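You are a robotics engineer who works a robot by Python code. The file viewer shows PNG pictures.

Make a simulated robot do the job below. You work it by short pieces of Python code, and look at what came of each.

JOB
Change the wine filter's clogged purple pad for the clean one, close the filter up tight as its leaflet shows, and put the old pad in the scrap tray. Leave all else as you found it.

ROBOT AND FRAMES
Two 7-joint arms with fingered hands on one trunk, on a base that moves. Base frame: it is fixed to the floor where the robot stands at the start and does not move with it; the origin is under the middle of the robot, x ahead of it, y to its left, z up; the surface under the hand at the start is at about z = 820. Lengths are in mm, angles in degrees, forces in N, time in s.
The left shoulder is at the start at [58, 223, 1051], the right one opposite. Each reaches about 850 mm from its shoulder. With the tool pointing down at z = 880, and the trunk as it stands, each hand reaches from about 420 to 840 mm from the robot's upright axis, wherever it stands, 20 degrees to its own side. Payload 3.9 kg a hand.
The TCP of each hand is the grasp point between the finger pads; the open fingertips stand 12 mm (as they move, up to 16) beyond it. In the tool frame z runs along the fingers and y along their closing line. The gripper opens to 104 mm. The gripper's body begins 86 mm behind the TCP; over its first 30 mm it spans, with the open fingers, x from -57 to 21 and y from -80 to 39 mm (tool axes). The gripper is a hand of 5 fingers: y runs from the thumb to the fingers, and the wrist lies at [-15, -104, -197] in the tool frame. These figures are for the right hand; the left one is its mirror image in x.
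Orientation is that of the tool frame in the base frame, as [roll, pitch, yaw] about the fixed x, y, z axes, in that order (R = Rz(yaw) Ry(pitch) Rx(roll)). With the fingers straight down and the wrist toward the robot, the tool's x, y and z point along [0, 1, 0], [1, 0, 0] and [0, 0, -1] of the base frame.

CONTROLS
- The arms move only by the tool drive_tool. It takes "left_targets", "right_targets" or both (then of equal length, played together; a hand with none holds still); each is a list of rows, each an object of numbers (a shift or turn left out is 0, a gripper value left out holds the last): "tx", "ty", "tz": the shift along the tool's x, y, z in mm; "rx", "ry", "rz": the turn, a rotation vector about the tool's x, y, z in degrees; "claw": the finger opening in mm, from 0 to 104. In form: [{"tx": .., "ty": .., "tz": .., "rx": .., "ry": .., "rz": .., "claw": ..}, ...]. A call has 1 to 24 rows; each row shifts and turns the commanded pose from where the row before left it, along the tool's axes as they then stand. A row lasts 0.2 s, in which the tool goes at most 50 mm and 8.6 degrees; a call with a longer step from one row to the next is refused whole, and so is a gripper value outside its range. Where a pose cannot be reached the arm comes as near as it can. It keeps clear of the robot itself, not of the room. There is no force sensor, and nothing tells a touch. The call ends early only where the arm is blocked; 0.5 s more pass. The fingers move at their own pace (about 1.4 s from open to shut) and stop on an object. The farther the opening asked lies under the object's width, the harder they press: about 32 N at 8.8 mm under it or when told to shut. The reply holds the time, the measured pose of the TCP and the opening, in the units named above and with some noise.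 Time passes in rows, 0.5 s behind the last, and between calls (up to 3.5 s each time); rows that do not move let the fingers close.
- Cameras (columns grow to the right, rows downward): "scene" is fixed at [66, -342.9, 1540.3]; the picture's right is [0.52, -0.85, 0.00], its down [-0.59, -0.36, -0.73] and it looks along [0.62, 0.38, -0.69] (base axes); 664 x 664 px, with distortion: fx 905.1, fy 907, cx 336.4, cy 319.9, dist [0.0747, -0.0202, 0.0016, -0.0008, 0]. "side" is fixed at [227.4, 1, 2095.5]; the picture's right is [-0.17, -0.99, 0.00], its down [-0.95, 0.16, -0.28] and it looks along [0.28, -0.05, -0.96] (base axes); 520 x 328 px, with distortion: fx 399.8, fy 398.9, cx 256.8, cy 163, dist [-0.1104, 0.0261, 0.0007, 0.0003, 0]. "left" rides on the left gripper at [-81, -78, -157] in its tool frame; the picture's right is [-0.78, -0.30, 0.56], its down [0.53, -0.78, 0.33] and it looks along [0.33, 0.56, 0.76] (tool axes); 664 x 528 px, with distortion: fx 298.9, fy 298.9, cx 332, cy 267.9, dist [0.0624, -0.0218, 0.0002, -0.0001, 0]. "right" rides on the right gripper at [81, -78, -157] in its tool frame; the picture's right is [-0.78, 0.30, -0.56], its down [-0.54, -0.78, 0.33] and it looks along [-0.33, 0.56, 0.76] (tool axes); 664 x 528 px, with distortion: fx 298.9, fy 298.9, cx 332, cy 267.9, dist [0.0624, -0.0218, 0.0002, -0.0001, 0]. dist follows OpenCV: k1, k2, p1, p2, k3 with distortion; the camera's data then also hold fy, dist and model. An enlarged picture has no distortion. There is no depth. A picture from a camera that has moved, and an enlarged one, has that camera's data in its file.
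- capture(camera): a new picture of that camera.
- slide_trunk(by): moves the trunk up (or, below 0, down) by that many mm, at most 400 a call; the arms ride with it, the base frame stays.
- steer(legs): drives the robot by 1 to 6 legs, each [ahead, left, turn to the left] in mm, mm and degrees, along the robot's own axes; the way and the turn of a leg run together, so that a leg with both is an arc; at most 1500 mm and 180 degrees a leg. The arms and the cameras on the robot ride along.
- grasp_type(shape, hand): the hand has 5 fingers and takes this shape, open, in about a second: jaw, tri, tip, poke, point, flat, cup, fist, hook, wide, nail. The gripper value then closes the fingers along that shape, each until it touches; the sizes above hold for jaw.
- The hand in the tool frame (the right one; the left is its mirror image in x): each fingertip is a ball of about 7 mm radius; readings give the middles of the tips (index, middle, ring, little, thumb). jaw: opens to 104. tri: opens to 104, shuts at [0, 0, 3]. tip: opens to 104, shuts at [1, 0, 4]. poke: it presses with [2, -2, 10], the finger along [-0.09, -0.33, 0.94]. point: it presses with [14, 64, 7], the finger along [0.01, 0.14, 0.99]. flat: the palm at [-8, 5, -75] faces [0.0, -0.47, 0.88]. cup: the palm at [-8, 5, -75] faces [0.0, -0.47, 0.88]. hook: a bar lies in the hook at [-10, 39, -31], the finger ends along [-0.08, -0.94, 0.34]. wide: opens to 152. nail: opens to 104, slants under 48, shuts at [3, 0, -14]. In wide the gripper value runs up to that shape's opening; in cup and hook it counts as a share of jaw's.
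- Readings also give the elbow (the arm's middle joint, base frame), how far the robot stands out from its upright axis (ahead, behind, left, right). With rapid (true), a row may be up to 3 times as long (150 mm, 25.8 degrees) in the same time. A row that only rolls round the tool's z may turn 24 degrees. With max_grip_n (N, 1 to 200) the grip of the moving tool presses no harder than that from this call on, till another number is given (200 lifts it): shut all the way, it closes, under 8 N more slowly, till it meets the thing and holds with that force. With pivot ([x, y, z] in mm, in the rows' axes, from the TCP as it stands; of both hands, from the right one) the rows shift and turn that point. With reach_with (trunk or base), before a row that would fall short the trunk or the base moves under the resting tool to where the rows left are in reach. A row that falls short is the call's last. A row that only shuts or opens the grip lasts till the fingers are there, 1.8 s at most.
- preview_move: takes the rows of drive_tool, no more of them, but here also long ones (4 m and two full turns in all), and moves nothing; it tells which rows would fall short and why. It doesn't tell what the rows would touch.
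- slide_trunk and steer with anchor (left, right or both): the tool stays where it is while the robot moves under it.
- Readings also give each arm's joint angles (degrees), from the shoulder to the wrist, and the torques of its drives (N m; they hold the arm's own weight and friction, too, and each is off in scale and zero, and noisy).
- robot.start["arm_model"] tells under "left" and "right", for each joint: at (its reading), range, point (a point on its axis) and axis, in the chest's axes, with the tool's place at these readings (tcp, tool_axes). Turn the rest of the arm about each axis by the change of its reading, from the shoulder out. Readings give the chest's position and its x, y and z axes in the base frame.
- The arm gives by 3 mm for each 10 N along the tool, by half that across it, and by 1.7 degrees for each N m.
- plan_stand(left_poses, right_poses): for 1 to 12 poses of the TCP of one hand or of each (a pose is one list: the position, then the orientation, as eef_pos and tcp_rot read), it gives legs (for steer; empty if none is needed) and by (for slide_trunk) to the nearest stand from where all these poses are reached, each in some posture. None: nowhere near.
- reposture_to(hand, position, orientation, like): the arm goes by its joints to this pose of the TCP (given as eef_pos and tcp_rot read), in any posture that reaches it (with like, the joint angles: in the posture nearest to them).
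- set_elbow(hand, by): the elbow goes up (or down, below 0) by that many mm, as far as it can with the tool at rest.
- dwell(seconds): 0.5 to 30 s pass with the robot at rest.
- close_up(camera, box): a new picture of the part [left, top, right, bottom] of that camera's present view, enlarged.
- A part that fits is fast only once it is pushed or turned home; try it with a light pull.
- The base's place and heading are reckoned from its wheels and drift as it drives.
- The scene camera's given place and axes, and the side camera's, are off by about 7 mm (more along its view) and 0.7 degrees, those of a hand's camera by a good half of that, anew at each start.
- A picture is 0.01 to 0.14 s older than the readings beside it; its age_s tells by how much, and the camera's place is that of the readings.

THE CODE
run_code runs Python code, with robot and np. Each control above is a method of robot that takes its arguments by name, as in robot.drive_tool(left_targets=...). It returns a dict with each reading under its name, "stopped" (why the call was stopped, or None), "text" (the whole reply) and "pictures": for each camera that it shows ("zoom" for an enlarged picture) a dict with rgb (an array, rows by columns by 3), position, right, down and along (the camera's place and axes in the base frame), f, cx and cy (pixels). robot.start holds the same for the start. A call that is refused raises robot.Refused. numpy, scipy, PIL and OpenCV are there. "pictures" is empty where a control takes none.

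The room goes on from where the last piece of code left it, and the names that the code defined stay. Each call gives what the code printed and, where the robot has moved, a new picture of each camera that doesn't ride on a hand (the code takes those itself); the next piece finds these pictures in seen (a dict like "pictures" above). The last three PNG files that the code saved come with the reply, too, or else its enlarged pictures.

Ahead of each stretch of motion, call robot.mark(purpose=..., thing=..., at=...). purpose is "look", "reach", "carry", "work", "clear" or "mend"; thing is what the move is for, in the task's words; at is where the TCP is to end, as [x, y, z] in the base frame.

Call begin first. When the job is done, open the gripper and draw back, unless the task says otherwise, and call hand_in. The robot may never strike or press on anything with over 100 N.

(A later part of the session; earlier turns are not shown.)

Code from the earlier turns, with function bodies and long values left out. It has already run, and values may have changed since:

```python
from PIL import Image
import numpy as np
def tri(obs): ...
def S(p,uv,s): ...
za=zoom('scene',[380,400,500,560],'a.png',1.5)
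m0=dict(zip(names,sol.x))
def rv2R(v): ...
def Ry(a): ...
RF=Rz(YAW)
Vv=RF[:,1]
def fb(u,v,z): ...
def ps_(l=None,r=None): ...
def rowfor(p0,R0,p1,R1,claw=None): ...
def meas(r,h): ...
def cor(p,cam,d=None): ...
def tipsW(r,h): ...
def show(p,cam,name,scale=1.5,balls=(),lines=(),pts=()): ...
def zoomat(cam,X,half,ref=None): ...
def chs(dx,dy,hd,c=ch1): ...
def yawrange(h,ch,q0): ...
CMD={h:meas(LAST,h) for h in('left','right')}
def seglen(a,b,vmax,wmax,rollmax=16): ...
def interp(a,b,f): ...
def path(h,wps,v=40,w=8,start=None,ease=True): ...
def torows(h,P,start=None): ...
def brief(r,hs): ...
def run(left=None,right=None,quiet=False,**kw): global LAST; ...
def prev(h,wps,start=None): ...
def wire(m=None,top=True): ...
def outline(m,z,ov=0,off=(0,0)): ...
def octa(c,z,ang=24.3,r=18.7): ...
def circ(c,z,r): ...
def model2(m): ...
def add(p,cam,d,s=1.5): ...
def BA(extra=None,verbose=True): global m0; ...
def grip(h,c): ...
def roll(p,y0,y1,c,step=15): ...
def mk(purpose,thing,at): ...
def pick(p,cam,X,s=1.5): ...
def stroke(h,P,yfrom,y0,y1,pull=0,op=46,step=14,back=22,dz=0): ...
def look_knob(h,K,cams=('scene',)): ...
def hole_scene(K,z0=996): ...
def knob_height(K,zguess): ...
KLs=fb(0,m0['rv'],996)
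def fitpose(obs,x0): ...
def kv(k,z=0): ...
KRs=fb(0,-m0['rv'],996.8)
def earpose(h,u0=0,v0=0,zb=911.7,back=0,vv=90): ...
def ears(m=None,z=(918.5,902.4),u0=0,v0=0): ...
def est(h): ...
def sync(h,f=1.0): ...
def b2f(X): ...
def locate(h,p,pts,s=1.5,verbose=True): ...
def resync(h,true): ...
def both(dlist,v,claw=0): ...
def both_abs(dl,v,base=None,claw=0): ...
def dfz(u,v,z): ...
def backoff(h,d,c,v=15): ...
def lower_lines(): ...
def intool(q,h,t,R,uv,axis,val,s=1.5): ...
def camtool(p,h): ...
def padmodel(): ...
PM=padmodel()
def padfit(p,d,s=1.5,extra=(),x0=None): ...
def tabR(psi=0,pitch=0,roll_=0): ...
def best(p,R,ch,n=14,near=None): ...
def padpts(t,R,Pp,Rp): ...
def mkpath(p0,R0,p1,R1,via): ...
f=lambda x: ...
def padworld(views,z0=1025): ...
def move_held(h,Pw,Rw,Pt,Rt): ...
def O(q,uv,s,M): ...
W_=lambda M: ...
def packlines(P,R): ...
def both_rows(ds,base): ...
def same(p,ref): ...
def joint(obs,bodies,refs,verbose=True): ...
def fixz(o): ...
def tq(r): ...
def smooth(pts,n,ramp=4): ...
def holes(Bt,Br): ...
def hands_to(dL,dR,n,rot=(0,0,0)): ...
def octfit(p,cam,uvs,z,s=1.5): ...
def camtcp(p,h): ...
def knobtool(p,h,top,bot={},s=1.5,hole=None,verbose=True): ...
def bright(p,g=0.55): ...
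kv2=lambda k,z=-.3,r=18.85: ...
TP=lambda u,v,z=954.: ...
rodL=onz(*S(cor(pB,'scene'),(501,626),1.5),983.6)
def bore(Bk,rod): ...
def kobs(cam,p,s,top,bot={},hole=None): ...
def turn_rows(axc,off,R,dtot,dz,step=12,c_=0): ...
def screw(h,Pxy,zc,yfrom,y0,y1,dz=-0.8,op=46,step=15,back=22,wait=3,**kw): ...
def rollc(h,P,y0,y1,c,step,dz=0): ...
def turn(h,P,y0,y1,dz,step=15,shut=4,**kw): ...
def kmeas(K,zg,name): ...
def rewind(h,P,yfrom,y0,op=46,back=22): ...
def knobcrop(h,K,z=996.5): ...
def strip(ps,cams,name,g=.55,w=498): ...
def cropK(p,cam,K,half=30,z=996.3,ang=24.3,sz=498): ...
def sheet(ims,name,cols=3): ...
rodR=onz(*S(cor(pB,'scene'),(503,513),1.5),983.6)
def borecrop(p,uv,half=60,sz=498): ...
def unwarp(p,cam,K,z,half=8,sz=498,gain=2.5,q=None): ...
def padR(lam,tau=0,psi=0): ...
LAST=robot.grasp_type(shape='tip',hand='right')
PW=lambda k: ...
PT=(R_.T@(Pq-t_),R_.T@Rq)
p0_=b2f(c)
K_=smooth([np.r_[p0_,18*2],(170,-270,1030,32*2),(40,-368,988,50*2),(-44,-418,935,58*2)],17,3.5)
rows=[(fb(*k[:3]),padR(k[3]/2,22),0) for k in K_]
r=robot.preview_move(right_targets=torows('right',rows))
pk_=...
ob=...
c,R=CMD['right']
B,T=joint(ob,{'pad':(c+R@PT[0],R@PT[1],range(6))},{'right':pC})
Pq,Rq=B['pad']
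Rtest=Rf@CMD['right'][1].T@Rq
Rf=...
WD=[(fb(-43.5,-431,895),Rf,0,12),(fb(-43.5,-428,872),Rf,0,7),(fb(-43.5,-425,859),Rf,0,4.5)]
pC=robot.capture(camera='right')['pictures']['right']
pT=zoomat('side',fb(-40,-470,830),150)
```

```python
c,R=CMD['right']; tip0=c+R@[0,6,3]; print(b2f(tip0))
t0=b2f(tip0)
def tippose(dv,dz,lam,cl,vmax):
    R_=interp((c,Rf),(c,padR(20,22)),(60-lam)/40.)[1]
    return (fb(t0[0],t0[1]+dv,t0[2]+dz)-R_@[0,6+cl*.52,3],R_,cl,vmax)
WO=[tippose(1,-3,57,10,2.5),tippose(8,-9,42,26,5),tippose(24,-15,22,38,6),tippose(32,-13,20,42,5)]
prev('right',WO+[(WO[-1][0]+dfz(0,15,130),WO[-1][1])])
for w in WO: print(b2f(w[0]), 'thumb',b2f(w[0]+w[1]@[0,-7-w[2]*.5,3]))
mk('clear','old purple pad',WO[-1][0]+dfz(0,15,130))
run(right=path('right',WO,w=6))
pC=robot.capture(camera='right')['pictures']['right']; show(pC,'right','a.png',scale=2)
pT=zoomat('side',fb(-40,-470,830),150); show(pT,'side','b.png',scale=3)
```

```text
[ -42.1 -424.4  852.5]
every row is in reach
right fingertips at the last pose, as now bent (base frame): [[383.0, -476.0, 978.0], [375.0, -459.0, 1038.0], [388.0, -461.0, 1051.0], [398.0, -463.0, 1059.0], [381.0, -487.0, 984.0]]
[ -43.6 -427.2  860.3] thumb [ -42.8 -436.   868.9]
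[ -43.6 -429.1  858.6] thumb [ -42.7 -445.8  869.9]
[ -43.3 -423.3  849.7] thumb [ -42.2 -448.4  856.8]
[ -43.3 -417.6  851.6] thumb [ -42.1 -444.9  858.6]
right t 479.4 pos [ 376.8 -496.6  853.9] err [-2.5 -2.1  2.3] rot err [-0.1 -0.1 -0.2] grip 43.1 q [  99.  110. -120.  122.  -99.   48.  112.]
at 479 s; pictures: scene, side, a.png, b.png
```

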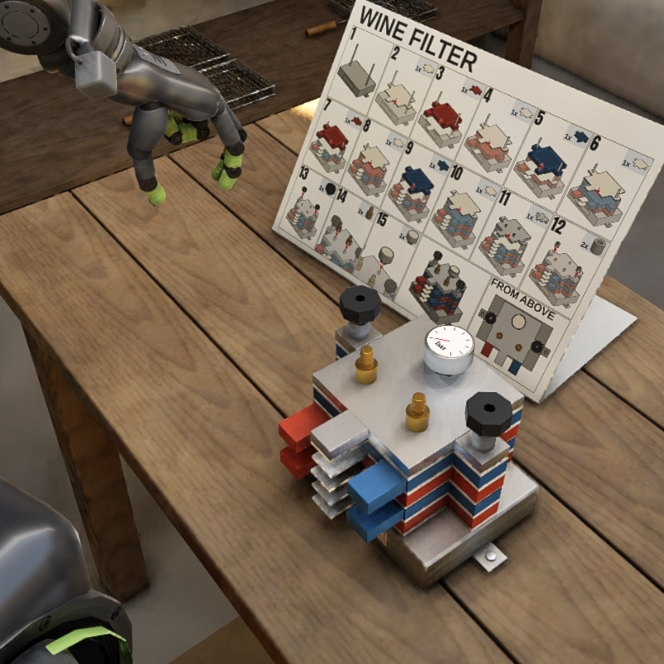

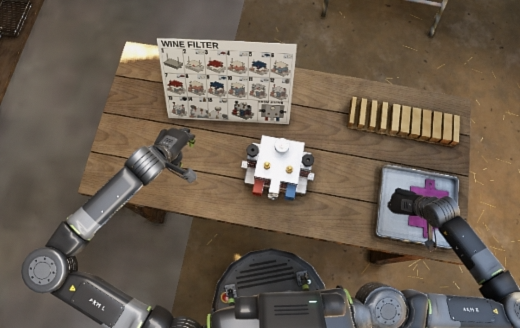

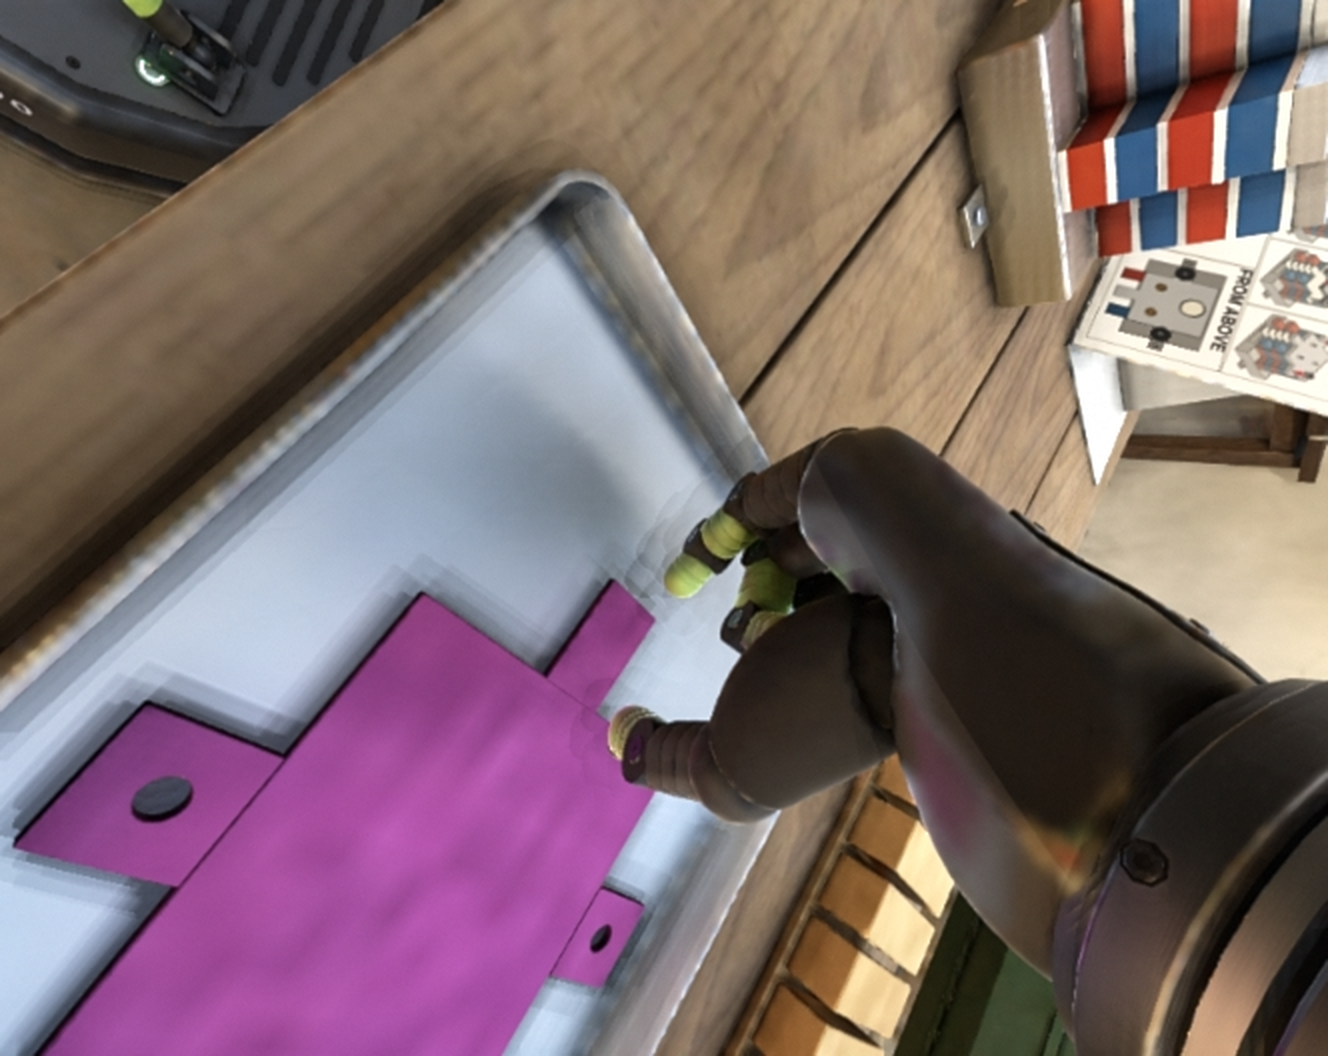

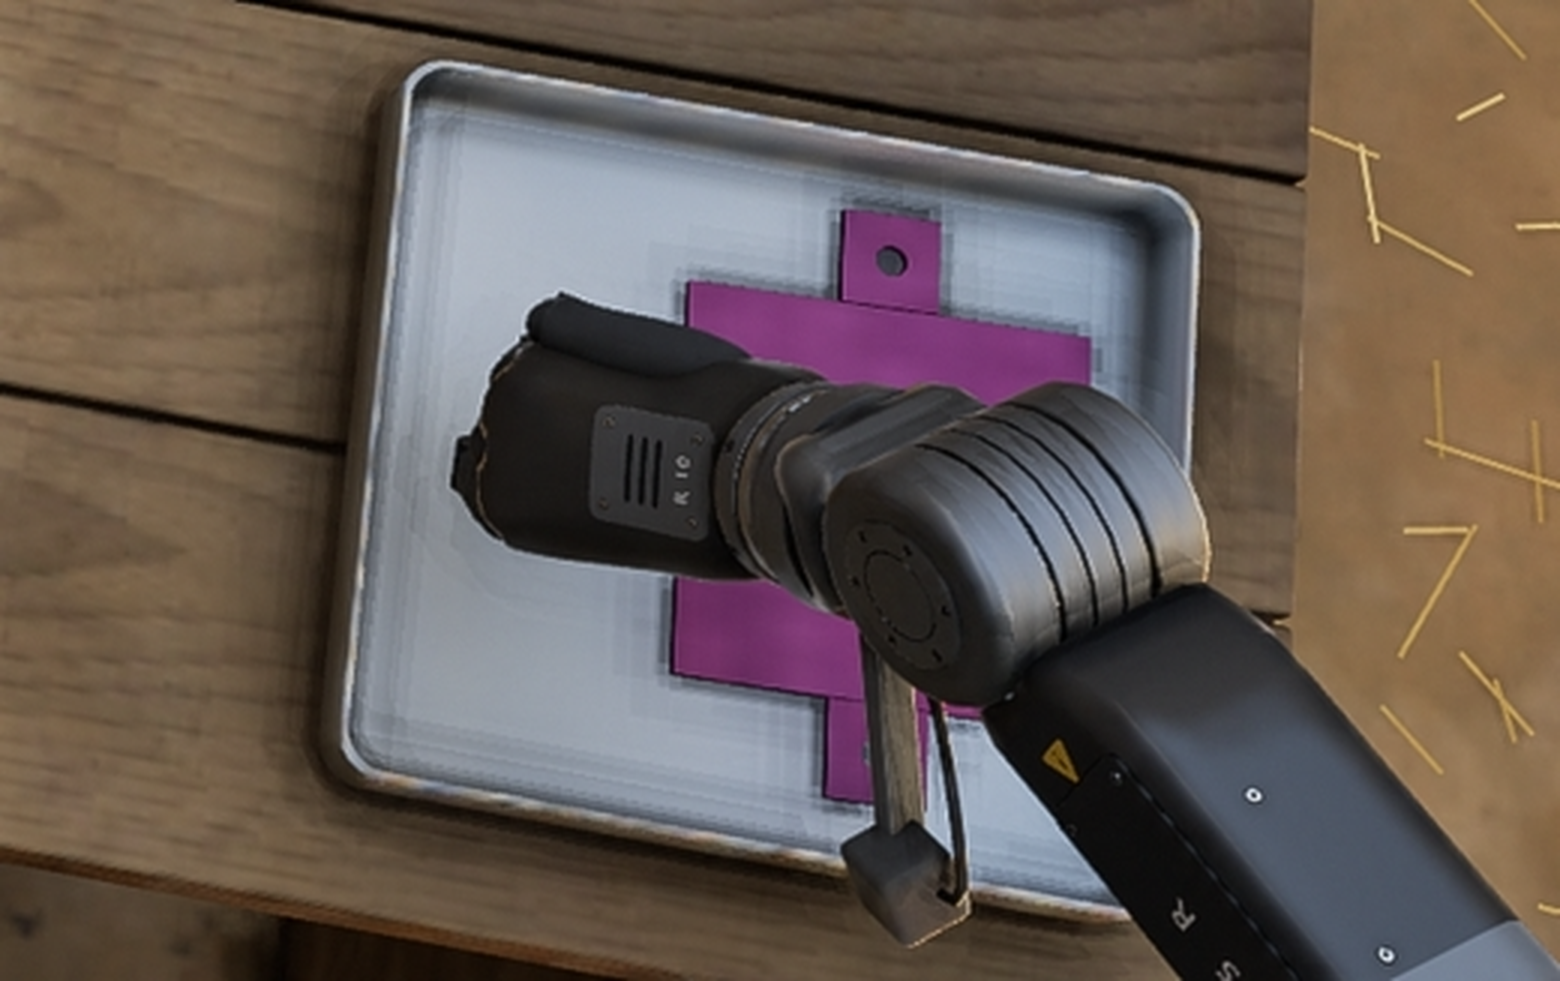

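```python
c,R=CMD['right']
WU=[(c+dfz(0,4,50),R,60,16),(c+dfz(25,60,165),R,90,28)]
prev('right',WU)
mk('clear','old purple pad',WU[-1][0])
run(right=path('right',WU))
pT=zoomat('side',fb(20,-200,860),330); show(pT,'side','a.png',scale=3)
pB=zoomat('scene',fb(-10,0,920),140); show(pB,'scene','b.png',scale=2,lines=[outline(m0,954)])
kl,p1=knob_height(KLs,996); kr,p2=knob_height(KRs,996); print(kl,kr)
s0=Image.fromarray(np.asarray(robot.start['pictures']['side']['rgb']).astype(np.uint8)).resize((780,492)); s1=Image.fromarray(np.asarray(robot.capture(camera='side')['pictures']['side']['rgb']).astype(np.uint8)).resize((780,492))
out=Image.new('RGB',(1560,990)); out.paste(s0,(0,0)); out.paste(s1,(780,0))
for i,im in enumerate([cropK(p1,'scene',rodL),cropK(za,'scene',rodR),cropK(p2,'scene',rodR)]): out.paste(im,(498*i,492))
out.save('c.png')
```

```text
every row is in reach
right fingertips at the last pose, as now bent (base frame): [[432.0, -425.0, 1005.0], [416.0, -432.0, 1064.0], [429.0, -435.0, 1078.0], [437.0, -435.0, 1087.0], [413.0, -473.0, 1026.0]]
right t 481.8 pos [ 422.2 -446.7 1018. ] err [-1.5  0.3  1.4] rot err [ 0.  -0.1 -0. ] grip 87.3 q [107. 101. -92. 128. -86.  76. 127.]
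[ 36.4 995.9   0.5] [ 40.3 995.8   0.5]
at 482 s; pictures: scene, side, a.png, b.png, c.png
```

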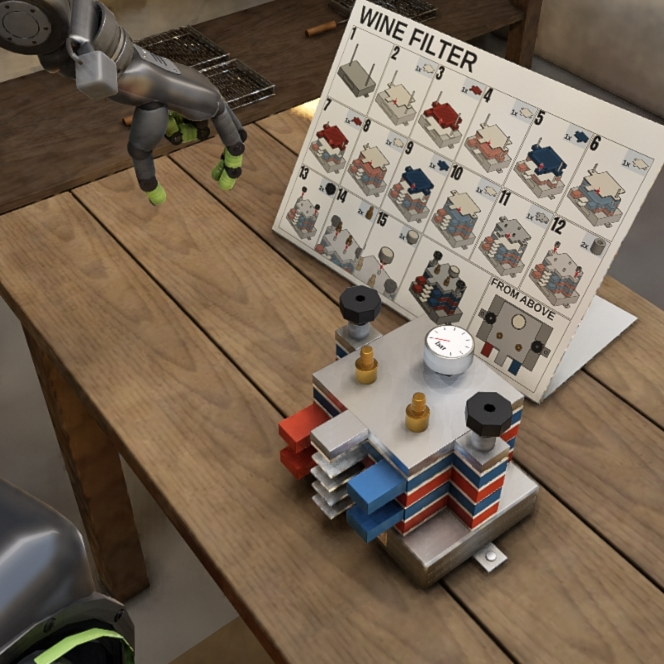

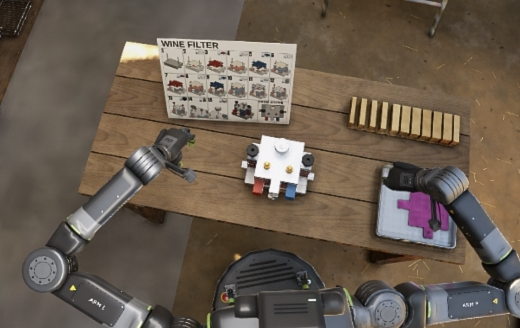

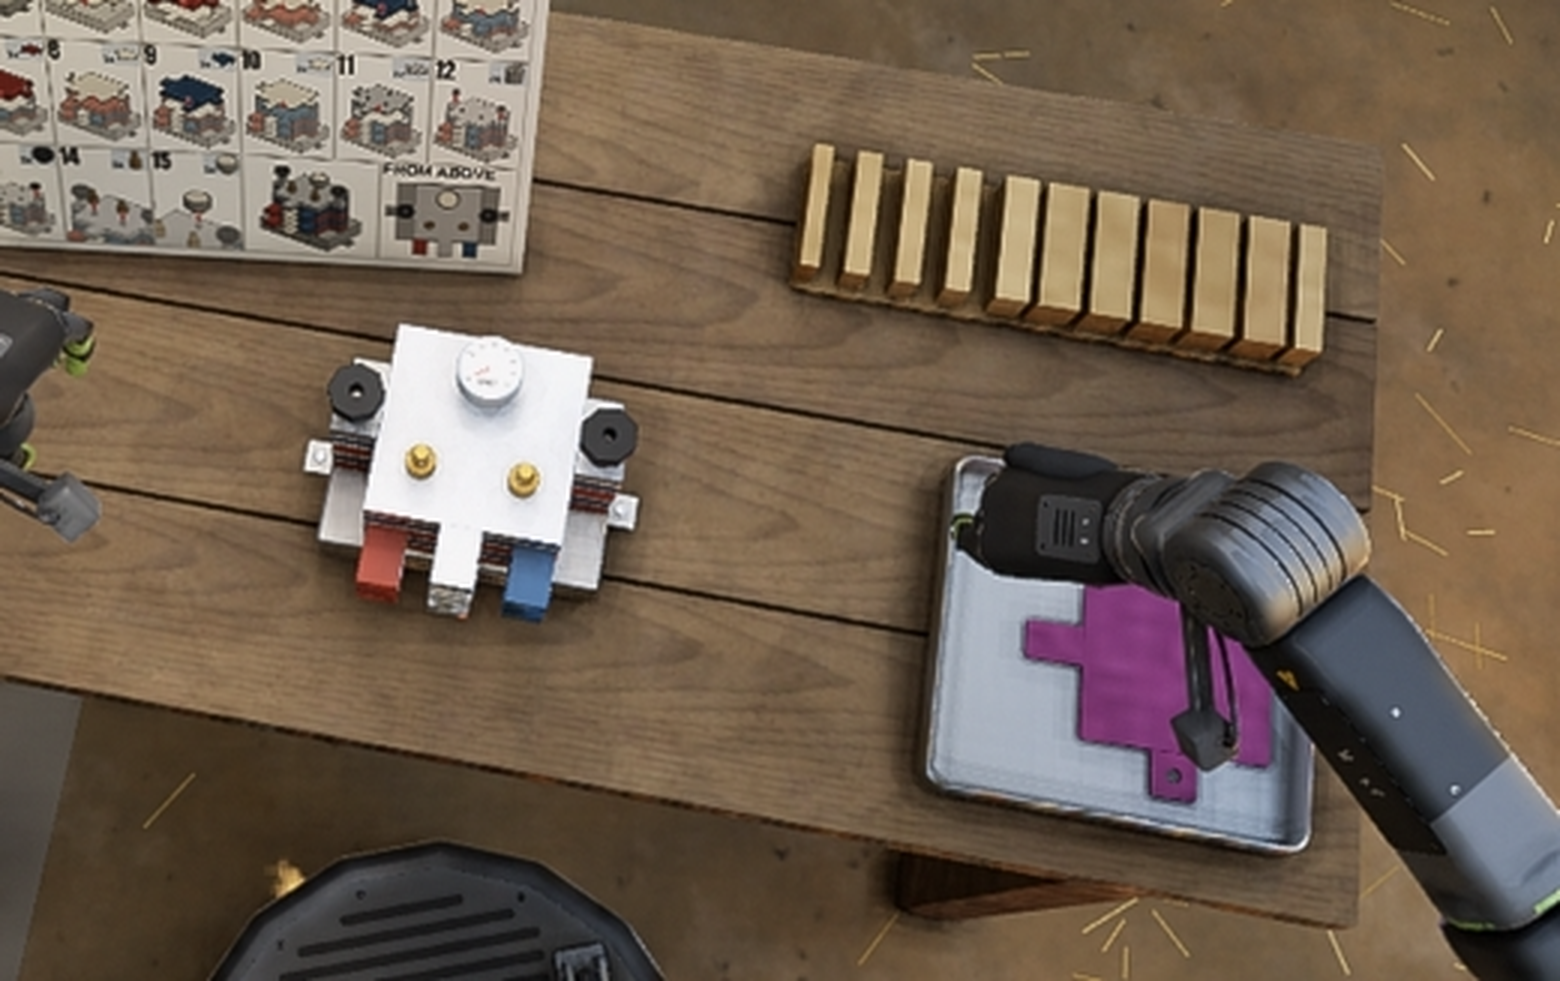

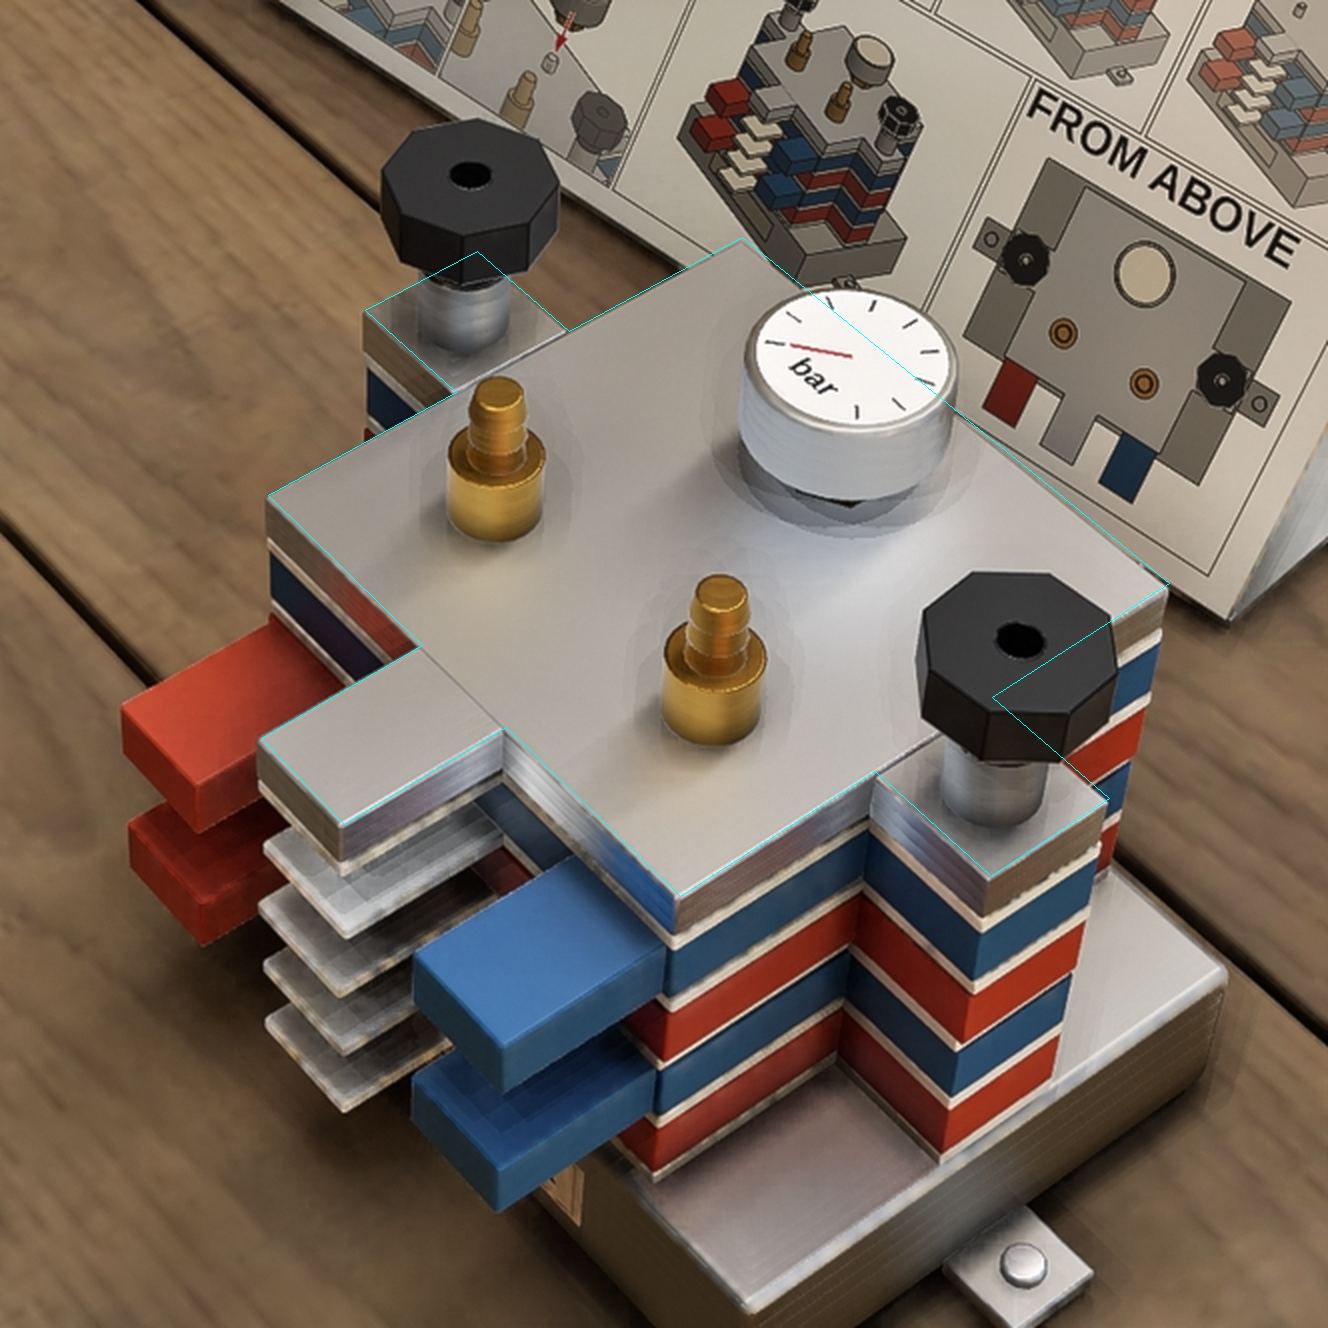

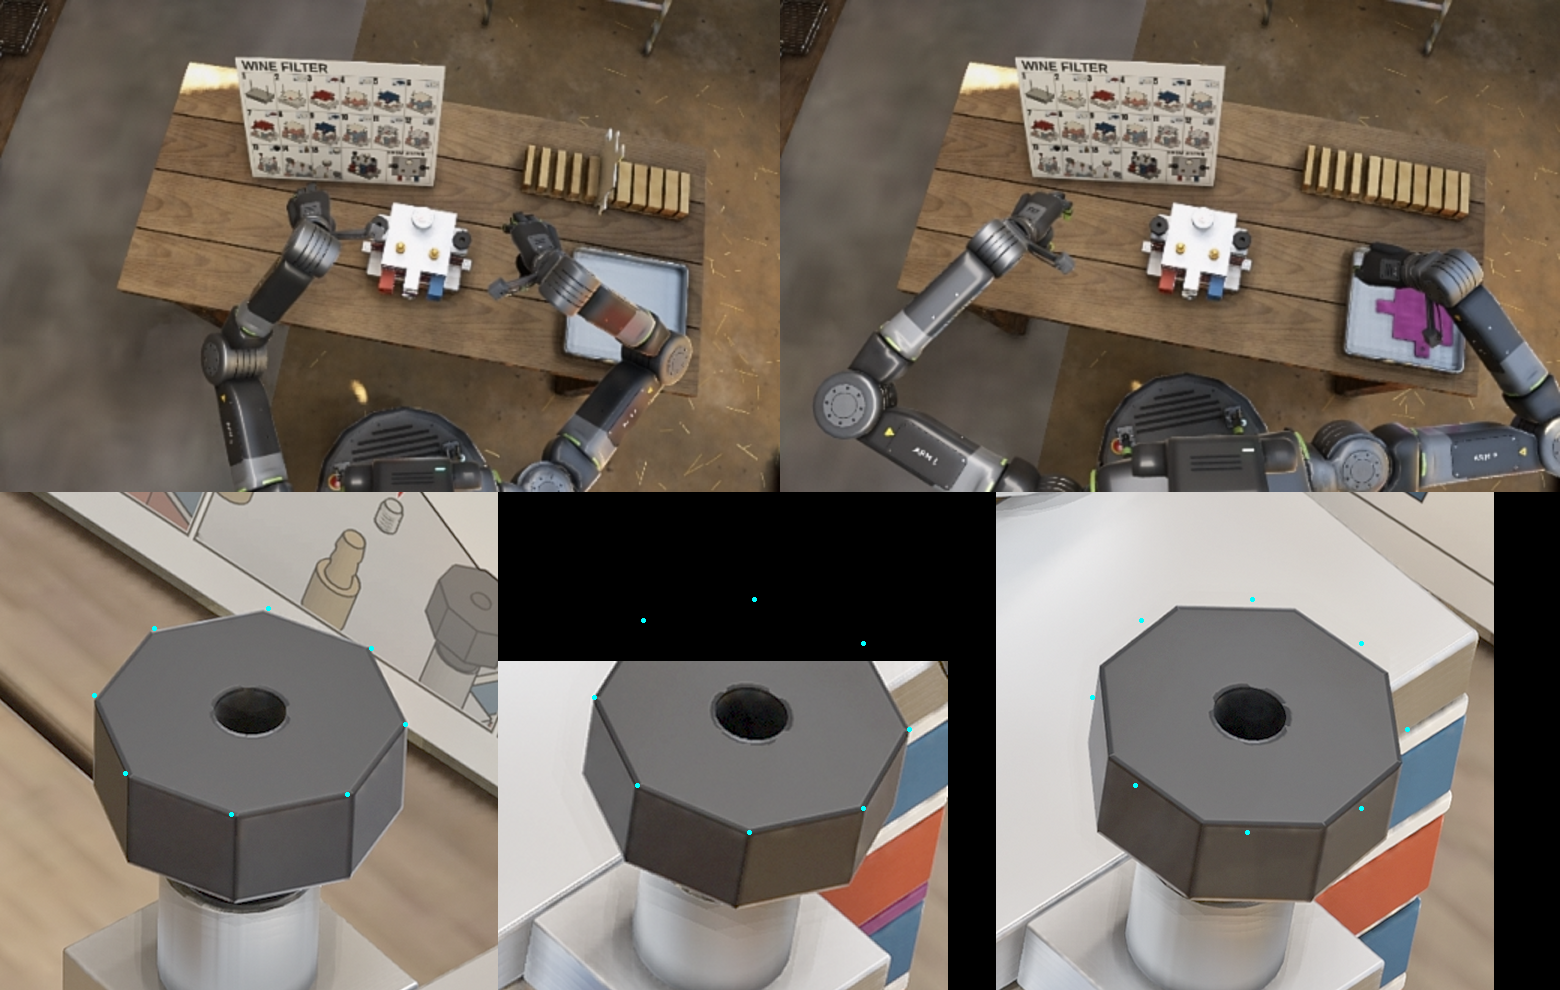

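Request:
hand_in()

```text
Handed in.
```

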